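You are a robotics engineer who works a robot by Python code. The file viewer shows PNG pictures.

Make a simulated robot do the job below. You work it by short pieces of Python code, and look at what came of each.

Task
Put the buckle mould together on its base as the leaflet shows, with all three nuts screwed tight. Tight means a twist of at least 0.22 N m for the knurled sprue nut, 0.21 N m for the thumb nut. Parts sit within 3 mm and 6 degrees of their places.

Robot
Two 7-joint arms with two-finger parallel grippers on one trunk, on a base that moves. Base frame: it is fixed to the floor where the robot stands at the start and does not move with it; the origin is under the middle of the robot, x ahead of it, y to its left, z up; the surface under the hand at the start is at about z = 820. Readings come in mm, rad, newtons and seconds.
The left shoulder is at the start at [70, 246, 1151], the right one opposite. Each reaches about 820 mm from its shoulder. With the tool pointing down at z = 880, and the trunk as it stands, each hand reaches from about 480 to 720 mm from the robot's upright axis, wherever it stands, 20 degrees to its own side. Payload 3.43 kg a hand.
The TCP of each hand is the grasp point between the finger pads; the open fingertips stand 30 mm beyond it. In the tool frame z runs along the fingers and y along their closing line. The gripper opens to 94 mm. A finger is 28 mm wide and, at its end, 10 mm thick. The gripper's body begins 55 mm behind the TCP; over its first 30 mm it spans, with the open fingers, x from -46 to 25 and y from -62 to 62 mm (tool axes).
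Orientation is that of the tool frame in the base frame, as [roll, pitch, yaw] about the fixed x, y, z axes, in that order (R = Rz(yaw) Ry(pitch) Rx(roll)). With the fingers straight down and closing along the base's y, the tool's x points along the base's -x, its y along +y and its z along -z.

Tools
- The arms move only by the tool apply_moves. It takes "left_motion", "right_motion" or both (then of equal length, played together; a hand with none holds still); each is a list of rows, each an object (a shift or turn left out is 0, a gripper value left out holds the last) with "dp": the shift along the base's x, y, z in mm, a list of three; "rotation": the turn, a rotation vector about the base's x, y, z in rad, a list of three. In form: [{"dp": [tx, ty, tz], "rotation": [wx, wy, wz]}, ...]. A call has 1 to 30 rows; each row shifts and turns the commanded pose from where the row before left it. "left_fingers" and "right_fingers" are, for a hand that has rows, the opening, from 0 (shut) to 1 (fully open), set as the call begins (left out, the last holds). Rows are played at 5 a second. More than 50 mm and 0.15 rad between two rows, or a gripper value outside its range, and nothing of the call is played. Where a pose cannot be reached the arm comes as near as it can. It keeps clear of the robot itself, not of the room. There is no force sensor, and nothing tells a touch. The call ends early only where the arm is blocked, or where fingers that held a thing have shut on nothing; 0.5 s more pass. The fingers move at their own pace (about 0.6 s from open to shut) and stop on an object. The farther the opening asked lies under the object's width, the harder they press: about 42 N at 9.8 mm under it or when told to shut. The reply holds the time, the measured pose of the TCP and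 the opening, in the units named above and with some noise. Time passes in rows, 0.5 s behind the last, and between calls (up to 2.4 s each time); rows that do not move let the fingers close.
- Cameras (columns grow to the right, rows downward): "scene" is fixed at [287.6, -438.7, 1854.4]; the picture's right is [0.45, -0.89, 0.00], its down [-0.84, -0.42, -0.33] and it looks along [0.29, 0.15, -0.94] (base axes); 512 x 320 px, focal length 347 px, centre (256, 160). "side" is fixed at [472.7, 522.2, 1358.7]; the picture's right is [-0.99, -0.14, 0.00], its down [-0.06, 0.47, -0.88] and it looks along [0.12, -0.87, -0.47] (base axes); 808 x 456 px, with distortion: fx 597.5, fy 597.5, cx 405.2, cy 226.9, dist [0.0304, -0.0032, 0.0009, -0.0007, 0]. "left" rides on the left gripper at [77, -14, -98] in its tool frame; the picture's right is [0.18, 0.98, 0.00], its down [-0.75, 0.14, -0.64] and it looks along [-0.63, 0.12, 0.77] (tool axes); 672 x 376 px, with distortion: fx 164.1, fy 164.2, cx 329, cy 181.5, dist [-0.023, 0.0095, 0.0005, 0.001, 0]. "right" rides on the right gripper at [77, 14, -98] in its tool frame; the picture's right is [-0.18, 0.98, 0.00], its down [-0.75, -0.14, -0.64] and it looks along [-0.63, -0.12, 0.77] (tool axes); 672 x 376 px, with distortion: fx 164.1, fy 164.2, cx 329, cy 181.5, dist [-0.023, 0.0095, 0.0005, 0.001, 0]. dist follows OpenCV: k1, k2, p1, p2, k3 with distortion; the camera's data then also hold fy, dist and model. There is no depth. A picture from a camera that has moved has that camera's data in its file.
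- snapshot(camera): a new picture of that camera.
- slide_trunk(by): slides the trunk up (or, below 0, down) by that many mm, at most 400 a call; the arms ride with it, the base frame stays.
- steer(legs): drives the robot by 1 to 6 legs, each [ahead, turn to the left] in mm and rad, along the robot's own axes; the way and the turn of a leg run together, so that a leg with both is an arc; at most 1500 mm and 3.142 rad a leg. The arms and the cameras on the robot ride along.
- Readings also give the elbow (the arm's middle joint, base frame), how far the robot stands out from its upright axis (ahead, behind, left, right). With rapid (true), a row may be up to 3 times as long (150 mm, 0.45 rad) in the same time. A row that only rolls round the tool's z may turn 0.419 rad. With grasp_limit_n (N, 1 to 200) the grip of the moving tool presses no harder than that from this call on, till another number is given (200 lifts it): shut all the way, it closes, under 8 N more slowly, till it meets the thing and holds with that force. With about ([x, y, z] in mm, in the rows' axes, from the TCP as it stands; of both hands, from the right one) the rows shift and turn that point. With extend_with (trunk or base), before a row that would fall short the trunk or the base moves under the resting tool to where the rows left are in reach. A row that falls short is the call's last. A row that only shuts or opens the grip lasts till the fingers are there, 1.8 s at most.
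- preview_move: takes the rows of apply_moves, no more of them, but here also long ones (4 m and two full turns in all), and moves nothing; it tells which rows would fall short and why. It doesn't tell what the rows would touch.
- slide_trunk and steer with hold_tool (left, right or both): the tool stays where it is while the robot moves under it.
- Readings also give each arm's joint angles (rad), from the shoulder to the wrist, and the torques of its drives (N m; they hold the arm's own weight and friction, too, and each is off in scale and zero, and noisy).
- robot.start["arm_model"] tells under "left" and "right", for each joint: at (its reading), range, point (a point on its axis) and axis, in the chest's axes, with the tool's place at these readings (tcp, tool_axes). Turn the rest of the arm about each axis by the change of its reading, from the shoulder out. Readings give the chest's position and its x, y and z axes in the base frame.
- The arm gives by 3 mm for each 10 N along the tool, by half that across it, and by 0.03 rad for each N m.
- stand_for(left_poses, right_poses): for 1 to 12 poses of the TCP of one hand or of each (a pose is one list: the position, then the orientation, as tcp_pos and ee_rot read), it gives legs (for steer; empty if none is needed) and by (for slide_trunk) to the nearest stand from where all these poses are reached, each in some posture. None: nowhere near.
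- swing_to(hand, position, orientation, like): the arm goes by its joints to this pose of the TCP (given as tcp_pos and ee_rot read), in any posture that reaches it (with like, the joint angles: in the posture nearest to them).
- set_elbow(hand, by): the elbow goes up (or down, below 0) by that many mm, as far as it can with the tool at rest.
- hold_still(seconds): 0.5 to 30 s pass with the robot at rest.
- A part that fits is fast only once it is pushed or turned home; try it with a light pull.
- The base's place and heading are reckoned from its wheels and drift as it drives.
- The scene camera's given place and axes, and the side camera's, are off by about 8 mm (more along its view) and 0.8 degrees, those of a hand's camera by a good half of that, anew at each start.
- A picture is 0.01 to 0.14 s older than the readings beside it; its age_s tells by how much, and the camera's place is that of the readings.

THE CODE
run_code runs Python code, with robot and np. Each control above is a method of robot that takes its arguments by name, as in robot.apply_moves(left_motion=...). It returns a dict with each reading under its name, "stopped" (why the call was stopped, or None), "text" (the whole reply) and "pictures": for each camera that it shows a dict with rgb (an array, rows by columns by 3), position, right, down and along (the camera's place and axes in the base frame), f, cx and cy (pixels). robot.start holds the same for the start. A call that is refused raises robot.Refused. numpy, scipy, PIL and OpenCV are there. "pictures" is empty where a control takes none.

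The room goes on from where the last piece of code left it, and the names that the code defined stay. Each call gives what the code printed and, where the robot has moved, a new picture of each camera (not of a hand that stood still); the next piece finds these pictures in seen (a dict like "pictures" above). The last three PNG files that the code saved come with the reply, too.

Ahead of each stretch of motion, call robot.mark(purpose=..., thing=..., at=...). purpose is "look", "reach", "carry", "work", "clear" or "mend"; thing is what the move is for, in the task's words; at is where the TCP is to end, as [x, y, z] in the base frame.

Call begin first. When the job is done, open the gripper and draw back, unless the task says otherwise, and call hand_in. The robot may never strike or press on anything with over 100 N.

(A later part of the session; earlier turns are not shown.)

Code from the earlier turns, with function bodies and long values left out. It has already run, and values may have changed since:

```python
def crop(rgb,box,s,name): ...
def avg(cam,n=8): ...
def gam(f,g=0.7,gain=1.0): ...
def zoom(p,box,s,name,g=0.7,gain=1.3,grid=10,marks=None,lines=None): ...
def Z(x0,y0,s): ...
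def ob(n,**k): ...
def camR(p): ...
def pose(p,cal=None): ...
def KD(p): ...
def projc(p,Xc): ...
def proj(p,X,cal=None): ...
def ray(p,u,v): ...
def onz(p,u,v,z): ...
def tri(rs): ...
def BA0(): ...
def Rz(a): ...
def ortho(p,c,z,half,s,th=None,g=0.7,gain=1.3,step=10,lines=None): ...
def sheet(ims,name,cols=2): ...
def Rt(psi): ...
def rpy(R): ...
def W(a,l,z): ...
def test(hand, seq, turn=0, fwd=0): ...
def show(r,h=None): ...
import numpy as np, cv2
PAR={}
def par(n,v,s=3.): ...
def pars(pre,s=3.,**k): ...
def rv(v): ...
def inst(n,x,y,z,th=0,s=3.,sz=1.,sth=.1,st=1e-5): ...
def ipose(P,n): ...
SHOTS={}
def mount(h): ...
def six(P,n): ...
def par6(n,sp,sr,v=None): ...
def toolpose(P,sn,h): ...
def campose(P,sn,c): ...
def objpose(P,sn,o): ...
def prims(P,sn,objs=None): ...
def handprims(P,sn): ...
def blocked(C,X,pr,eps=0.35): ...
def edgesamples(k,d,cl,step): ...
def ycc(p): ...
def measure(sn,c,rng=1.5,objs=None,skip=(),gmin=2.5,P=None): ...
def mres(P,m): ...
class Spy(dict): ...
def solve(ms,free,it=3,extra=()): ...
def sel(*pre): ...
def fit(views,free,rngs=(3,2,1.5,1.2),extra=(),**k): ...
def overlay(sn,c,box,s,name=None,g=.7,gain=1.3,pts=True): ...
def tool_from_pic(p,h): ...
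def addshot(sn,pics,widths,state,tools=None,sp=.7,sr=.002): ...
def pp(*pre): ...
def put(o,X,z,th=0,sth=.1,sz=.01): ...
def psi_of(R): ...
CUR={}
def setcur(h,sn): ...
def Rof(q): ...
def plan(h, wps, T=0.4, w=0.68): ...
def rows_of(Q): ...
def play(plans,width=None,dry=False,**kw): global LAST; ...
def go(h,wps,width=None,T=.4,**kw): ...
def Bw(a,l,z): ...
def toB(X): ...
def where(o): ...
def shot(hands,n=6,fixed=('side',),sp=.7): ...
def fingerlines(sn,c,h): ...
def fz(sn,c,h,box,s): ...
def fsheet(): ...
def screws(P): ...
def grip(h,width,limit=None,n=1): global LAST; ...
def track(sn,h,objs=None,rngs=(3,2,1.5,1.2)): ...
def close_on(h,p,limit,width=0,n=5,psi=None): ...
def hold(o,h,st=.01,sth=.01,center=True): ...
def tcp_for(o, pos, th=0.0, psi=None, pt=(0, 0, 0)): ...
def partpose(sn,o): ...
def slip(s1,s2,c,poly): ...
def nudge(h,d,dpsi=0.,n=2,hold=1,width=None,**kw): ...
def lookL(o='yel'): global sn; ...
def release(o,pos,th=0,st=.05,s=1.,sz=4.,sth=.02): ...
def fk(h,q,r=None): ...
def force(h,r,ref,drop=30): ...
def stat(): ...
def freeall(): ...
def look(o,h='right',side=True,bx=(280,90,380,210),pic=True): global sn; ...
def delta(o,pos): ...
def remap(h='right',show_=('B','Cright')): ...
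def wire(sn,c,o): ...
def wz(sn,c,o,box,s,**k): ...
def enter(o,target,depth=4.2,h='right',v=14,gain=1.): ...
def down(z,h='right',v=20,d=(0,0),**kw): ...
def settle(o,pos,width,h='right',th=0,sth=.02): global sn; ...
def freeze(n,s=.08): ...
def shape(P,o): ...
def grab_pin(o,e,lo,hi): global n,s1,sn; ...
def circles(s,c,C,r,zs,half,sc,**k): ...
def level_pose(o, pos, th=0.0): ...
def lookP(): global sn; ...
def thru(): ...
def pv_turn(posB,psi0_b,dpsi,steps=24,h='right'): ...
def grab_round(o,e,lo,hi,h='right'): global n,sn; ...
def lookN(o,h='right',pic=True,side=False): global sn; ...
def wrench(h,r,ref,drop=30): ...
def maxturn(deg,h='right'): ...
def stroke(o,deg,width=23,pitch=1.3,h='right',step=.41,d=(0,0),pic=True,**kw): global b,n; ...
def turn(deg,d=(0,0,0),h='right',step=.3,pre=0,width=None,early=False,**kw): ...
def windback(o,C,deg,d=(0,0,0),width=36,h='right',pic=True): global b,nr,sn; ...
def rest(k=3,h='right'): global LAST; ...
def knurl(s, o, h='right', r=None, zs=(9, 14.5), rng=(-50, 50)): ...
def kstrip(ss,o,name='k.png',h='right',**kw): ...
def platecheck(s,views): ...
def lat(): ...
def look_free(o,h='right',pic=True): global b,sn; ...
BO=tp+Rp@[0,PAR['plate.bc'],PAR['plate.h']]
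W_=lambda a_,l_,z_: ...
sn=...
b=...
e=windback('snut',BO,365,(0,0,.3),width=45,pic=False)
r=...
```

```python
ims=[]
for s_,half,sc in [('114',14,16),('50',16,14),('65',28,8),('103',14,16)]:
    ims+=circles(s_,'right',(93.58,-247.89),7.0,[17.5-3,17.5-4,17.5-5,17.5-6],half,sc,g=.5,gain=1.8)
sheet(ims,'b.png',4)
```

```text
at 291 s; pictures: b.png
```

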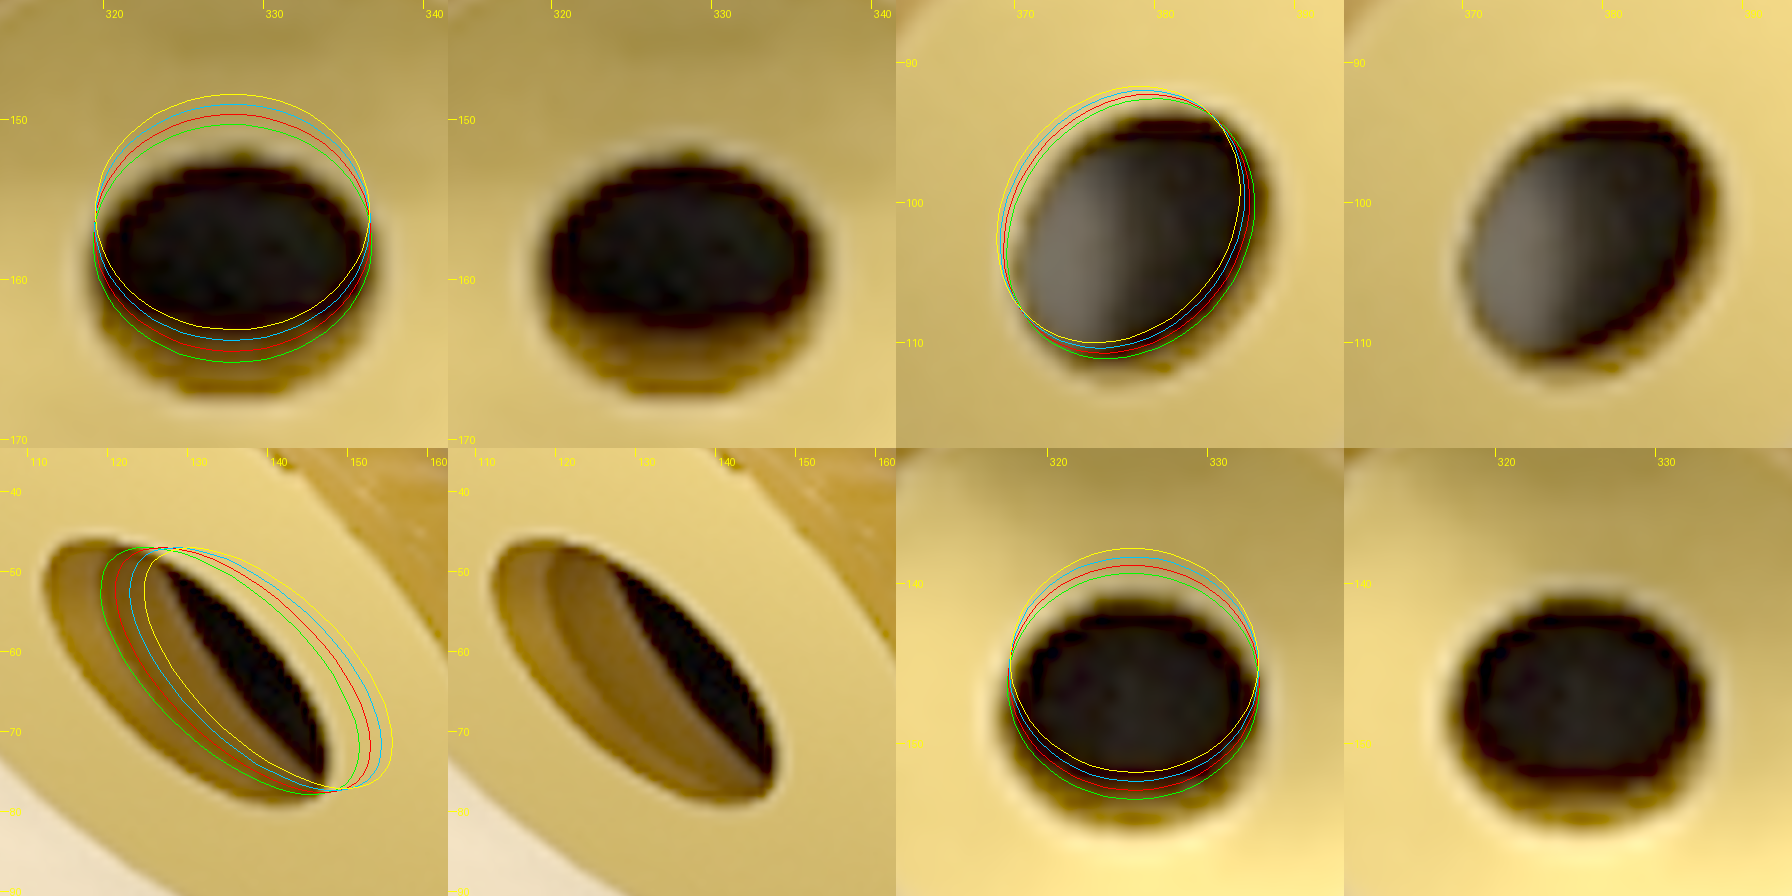

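```python
e=windback('snut',(-.15,-12.65),377,(-.2,.2,1.3),width=45,pic=False); print(b,lat())
TQ=[]; KS=[]
if e is not None and np.hypot(*e[:2])<1.4:
    print(robot.preview_move(right_motion=[{'rotation':[0,0,float(np.radians(-15))]}]*29)['text'])
    r=stroke('snut',-335,width=0,pitch=1.5,d=lat()*.7,pic=False); tot=335; TQ.append((tot,r['right_joint torques'][6])); KS.append(sn)
    while r and not r['stopped'] and TQ[-1][1]<.5 and tot<395:
        st=20 if TQ[-1][1]<.26 else 12
        st=min(st,399-tot)
        r=turn(-st,(0,0,-st/300),step=.22)
        if r: tot+=st; TQ.append((tot,r['right_joint torques'][6])); b=lookN('snut',side=True); KS.append(sn)
    print(TQ,b-BO); prof=kstrip(KS,'snut',zs=(2,10),r=18.6)
```

```text
t=295.5 stopped=None
 right [523.7, -215.8, 925.5] [3.138, 0.006, 1.214] w=45.5
   q=[1.791, 0.695, 1.225, 1.838, -0.988, -1.597, -2.944] tq=[16.34, -0.93, 6.79, -0.53, 0.0, -0.01, 0.08] el=[304.8, -459.2, 1191.1]  chest [71.9, -5.2, 1149.8]
  j7 -2.944 torque 0.08
track ([0.84], [324])
T122right 0=0.15(0.03) 1=-0.16(0.03) 2=0.10(0.05) 3=-0.02(0.04) 4=0.33(0.02) 5=-0.25(0.02)
 off from aim [0.21 0.08 0.72] deg [-0.11 -0.34  0.25]  in board [  0.14 -12.37  93.15] psi 264.087813113562 tilt [-0.34  0.25]
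([0.88, 0.6], [145, 87])
  snut in board [ -0.27 -12.62  59.95] yaw 0.00 axis leans (deg, a l) [-0.02  0.02]
 nut in hand frame [  0.06  -0.32 -33.2 ]  tips z 63.85
[ -0.27 -12.62  59.95] [-0.41 -0.25]
right hand would fall short: row 28, 29 (row 28: the arm would meet the robot's body; short by 0.0 mm and 0.105 rad; another posture of the arm reaches the last pose; with extend_with the robot looks for a place from which the rows are in reach)
held [  0.06  -0.32 -33.2 ] 95.9115239540625
t=299.5 stopped=None
 right [524.1, -216.9, 925.6] [3.137, 0.006, 1.647] w=35.9
   q=[2.485, -0.059, 0.278, 1.84, -0.005, -0.766, 1.95] tq=[15.88, 3.87, 1.21, -3.6, 0.12, 0.1, 0.18] el=[302.6, -266.1, 1364.9]  chest [71.9, -5.2, 1150.2]
  j7 1.950 torque 0.18
([0.86, 0.54], [398, 86])
snut_h122 x=0.46(0.07) y=-0.29(0.05) z=-33.18(0.09) rx=0.00(0.10) ry=0.13(0.10)
T123right 0=1.07(0.03) 1=-0.24(0.03) 2=2.37(0.05) 3=-0.14(0.05) 4=0.14(0.02) 5=-0.18(0.03)
  snut in board [ -0.29 -12.74  58.41] yaw -70.96 axis leans (deg, a l) [0.01 0.02]
 tcp [ -0.18 -12.13  91.59] psi_b -71.0 tilt [-0.15  0.01] off aim [-0.03  0.42 -0.17] [-0.05 -0.15  0.01]
t=300.6 stopped=None
 right [524.1, -216.9, 925.5] [3.137, 0.003, 1.3] w=35.9
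   q=[2.503, -0.134, 0.23, 1.84, 0.143, -0.756, 2.18] tq=[15.54, 4.13, 0.45, -3.79, 0.26, -0.06, 0.25] el=[297.9, -248.0, 1363.6]  chest [71.8, -5.1, 1150.2]
  j7 2.180 torque 0.25
([0.71, 0.76], [387, 79])
snut_h122 x=0.40(0.07) y=-0.23(0.04) z=-33.06(0.08) rx=-0.04(0.10) ry=0.01(0.10)
T124right 0=-0.47(0.03) 1=-0.48(0.03) 2=0.76(0.05) 3=0.05(0.04) 4=0.20(0.02) 5=0.09(0.02)
  snut in board [ -0.28 -12.62  58.44] yaw -90.66 axis leans (deg, a l) [ 0.04 -0.03]
 tcp [ -0.05 -12.23  91.5 ] psi_b -90.7 tilt [ 0.02 -0.  ] off aim [ 0.13 -0.11 -0.02] [ 0.3   0.02 -0.  ]
t=301.6 stopped=None
 right [524.5, -216.5, 925.5] [-3.141, 0.007, 0.963] w=35.9
   q=[2.515, -0.209, 0.185, 1.831, 0.286, -0.771, 2.419] tq=[14.87, 5.35, -0.55, -4.07, 0.73, 0.23, 0.79] el=[296.4, -225.5, 1360.4]  chest [71.8, -5.1, 1150.2]
  j7 2.419 torque 0.79
([0.7, 0.94], [534, 59])
snut_h122 x=0.70(0.07) y=-0.09(0.04) z=-33.03(0.09) rx=0.04(0.11) ry=0.06(0.10)
T125right 0=1.16(0.03) 1=0.13(0.02) 2=-0.55(0.04) 3=0.16(0.02) 4=0.12(0.02) 5=0.19(0.02)
  snut in board [ -0.1  -12.69  58.45] yaw -109.80 axis leans (deg, a l) [0.24 0.09]
 tcp [  0.39 -11.98  91.48] psi_b -109.8 tilt [-0.06  0.32] off aim [0.44 0.25 0.04] [ 0.86 -0.06  0.32]
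[(335, 0.18), (355, 0.25), (375, 0.79)] [ 0.16 -0.35  0.19]
123 teeth 34.5 amp 0.094 phase deg of period 47
124 teeth 34.5 amp 0.056 phase deg of period 47
125 teeth 40.0 amp 0.041 phase deg of period -86
at 302 s; pictures: scene, right, side, a.png, k.png
```

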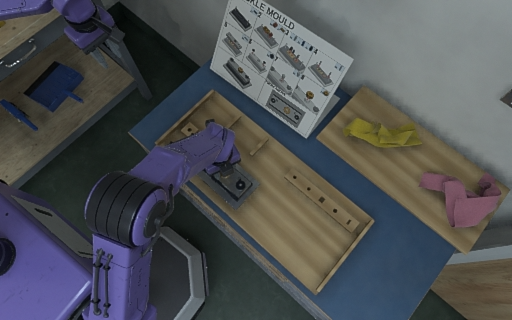

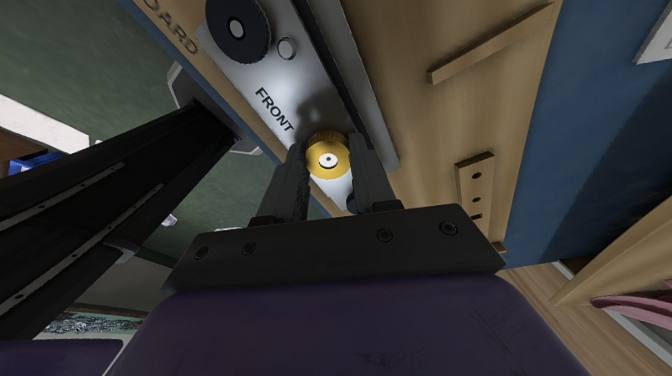

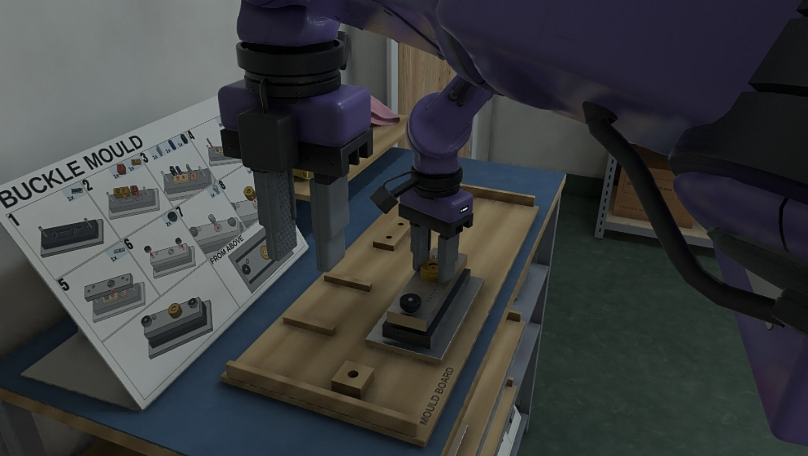

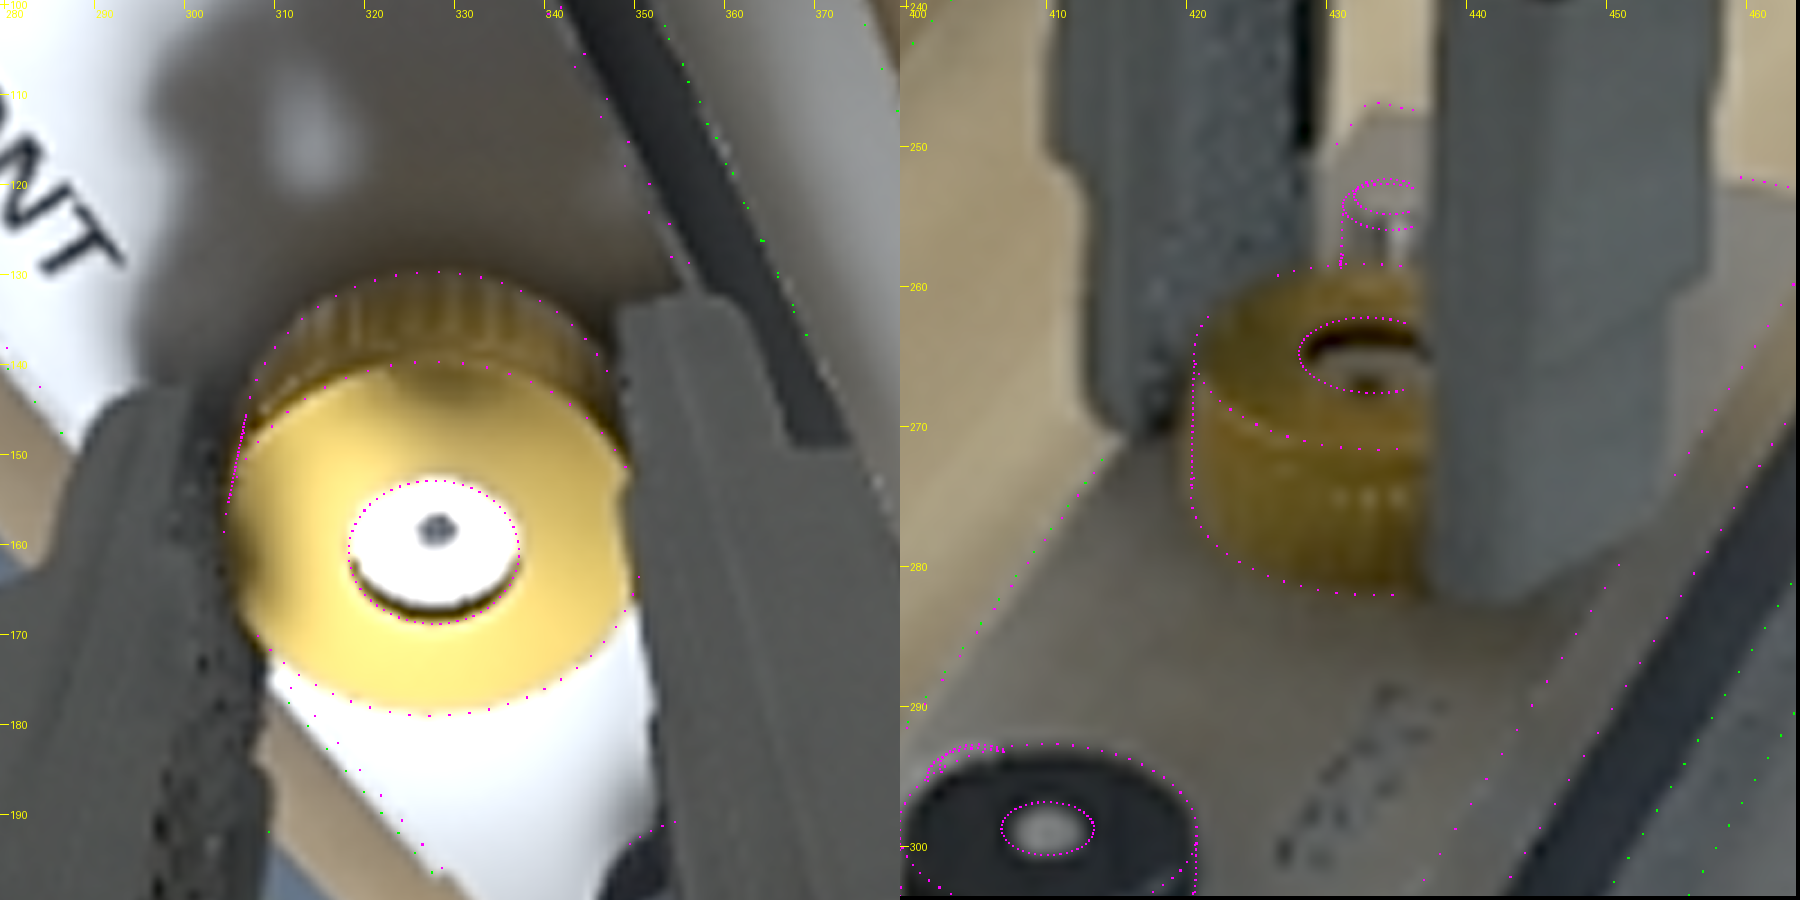

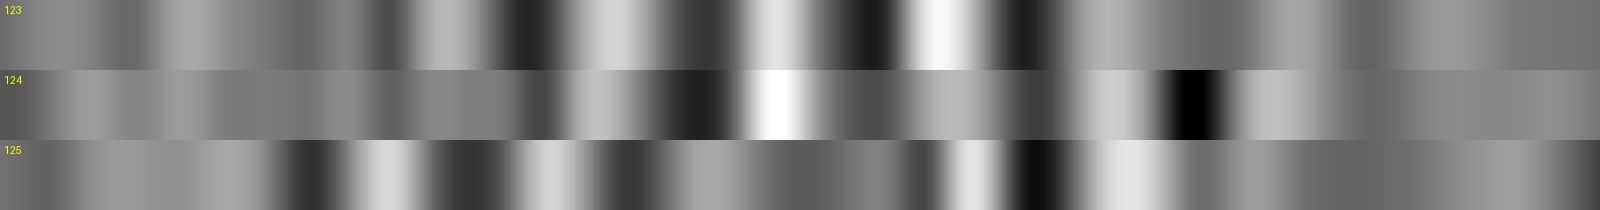

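```python
ns=release('snut',(-.2,-12.65,58.45),0,st=.004,s=.3,sz=1.,sth=1e-5)
c=toB(CUR['right'][:3]); e_=Bw(10,-110,250); a0=CUR['right'][3]
robot.mark(purpose='clear',thing='knurled sprue nut',at=[float(x) for x in e_])
Q=plan('right',[(Bw(c[0],c[1],116),a0,70),(Bw(c[0]+2,c[1]-12,150),a0,160),(e_,a0,200)]); Q=np.r_[Q[:1],Q]
r=play({'right':Q},{'right':52})
if r:
    sn=shot(['right'],fixed=('side','scene'),sp=1.2); track(sn,'right',rngs=(4,3,2,1.5,1.2))
    platecheck(sn,['side','right'])
    for o,pos in (('snut',(-.2,-12.65,58.45)),('nut1',(0,77,58.2)),('nut2',(0,-77,58.2)),('dow1',(14,59,22.3)),('dow2',(14,-59,22.3))):
        nm=o+'_f'; inst(nm,*pos,0,s=1.,sz=2.,sth=1e-5,st=.004); SHOTS[sn]['state'][o]=('B',nm)
        print(fit([(sn,'right',[o]),(sn,'side',[o])],sel(nm),rngs=(2,1.5,1.2))); pp(nm)
    ps_=SHOTS[sn]['pics']
    Rc,tc=campose(PAR,sn,'right'); u,v=projc(ps_['right'],(Bw(0,0,50)-tc)@Rc)
    sheet([zoom(ps_['side'],(355,225,495,370),6.5,None),zoom(ps_['right'],(int(u)-80,max(0,int(v)-90),int(u)+80,max(0,int(v)-90)+170),5.6,None)],'a.png')
    overlay(sn,'scene',(120,0,400,310),4).save('b.png')
```

```text
t=304.4 stopped=None
 right [508.6, -314.0, 1084.0] [3.139, -0.002, 0.947] w=52.1
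   q=[2.862, 0.019, 0.049, 1.831, 0.297, -1.21, 2.423] tq=[12.48, 0.02, 0.66, -5.06, 0.13, -0.02, 0.15] el=[206.4, -281.0, 1419.8]  chest [72.0, -5.1, 1150.4]
track ([0.7], [716])
T126right 0=1.41(0.14) 1=-0.13(0.10) 2=0.41(0.11) 3=0.08(0.03) 4=0.28(0.03) 5=-0.08(0.01)
 off from aim [-0.01 -0.37  1.  ] deg [-1.14  0.1  -0.04]  in board [  10.08 -110.36  251.  ] psi -110.94328071715186 tilt [ 0.1  -0.04]
([0.33, 1.23], [201, 97])
plate_c126 x=-0.23(0.05) y=0.53(0.10) z=40.39(0.08) th=0.06(0.03) rx=-0.08(0.04) ry=-0.06(0.14)
([1.24, 0.46], [91, 111])
snut_f x=-0.22(0.06) y=-12.68(0.06) z=58.19(0.06) rx=-0.28(0.17) ry=-0.31(0.18)
([0.93], [0, 98])
nut1_f x=-0.26(0.33) y=77.79(0.82) z=58.47(0.62) rx=-0.04(0.20) ry=-0.09(0.21)
([0.89, 1.17], [64, 75])
nut2_f x=0.36(0.08) y=-76.96(0.09) z=57.98(0.10) rx=-0.12(0.21) ry=0.12(0.22)
([0.26], [0, 6])
dow1_f x=13.88(0.46) y=59.23(0.89) z=20.81(0.68) rx=-0.01(0.23) ry=-0.00(0.23)
([1.25, 0.56], [28, 26])
dow2_f x=14.15(0.19) y=-58.60(0.19) z=21.80(0.14) rx=0.00(0.22) ry=-0.01(0.22)
at 304 s; pictures: scene, right, side, a.png, b.png
```

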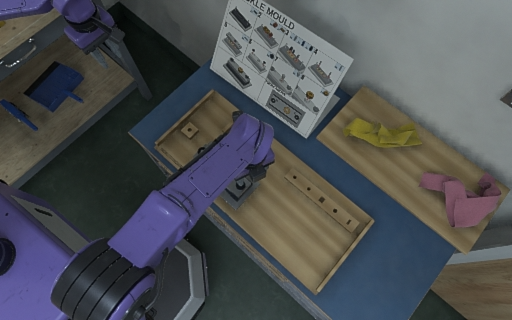

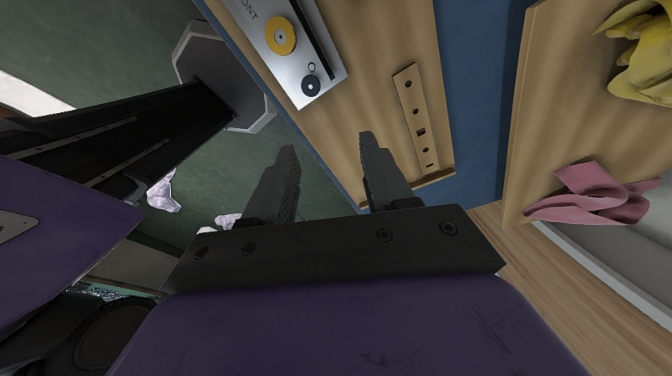

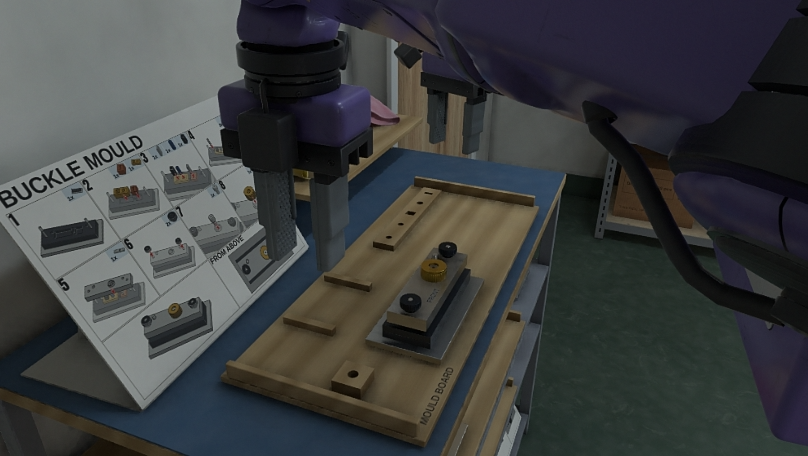

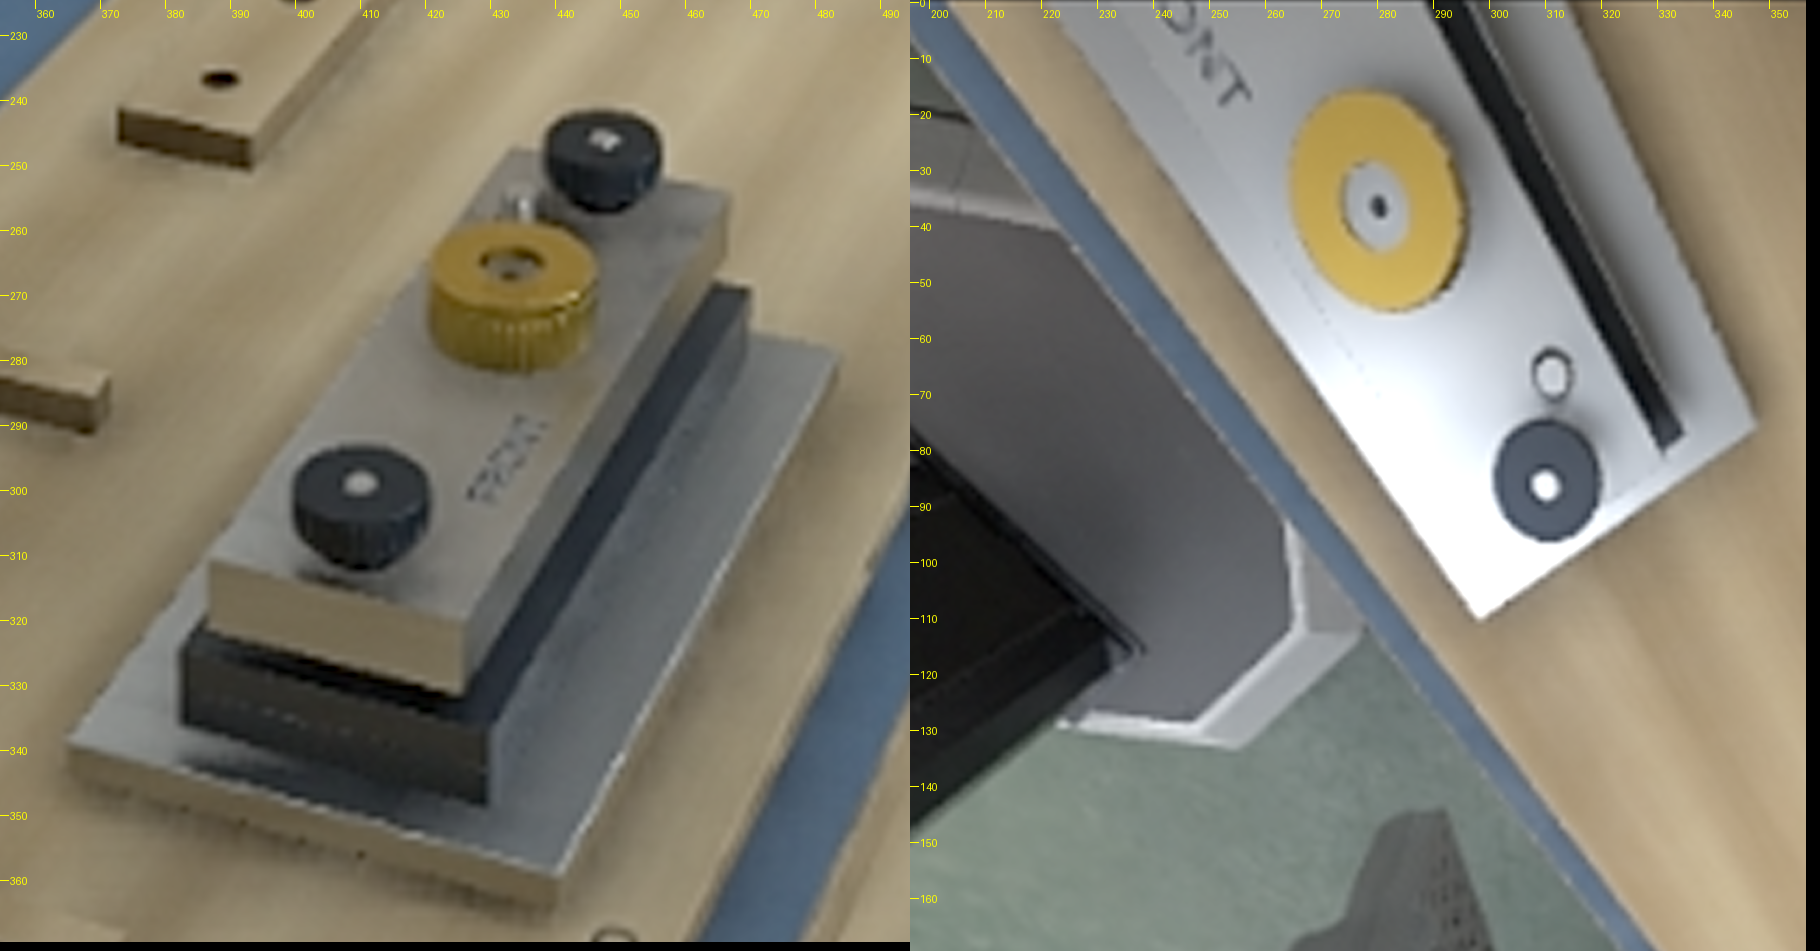

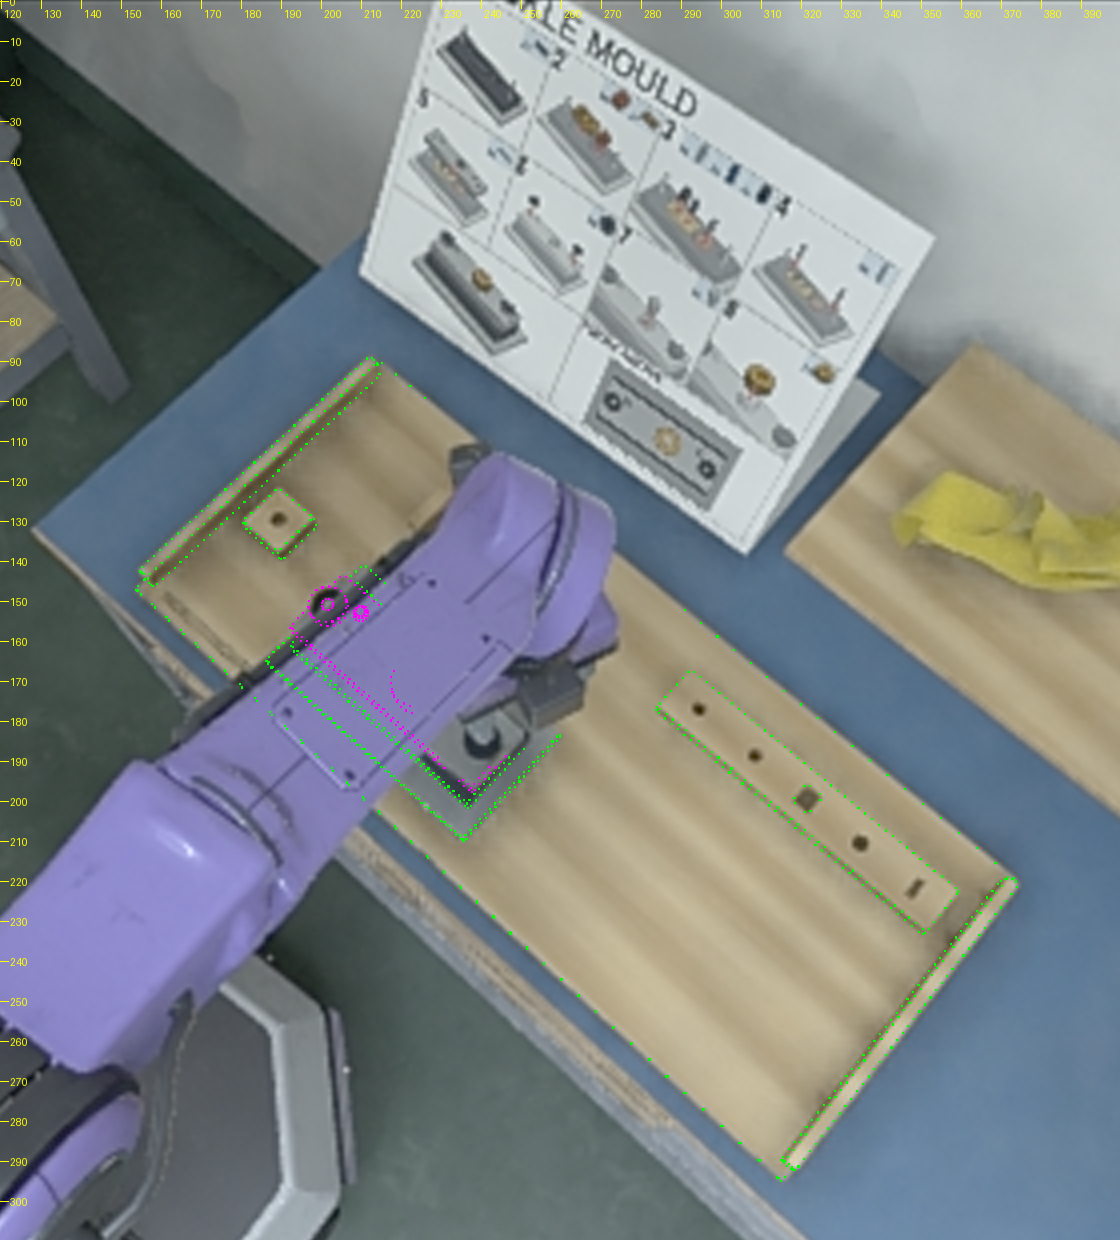

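Request:
hand_in()

```text
Handed in.
```

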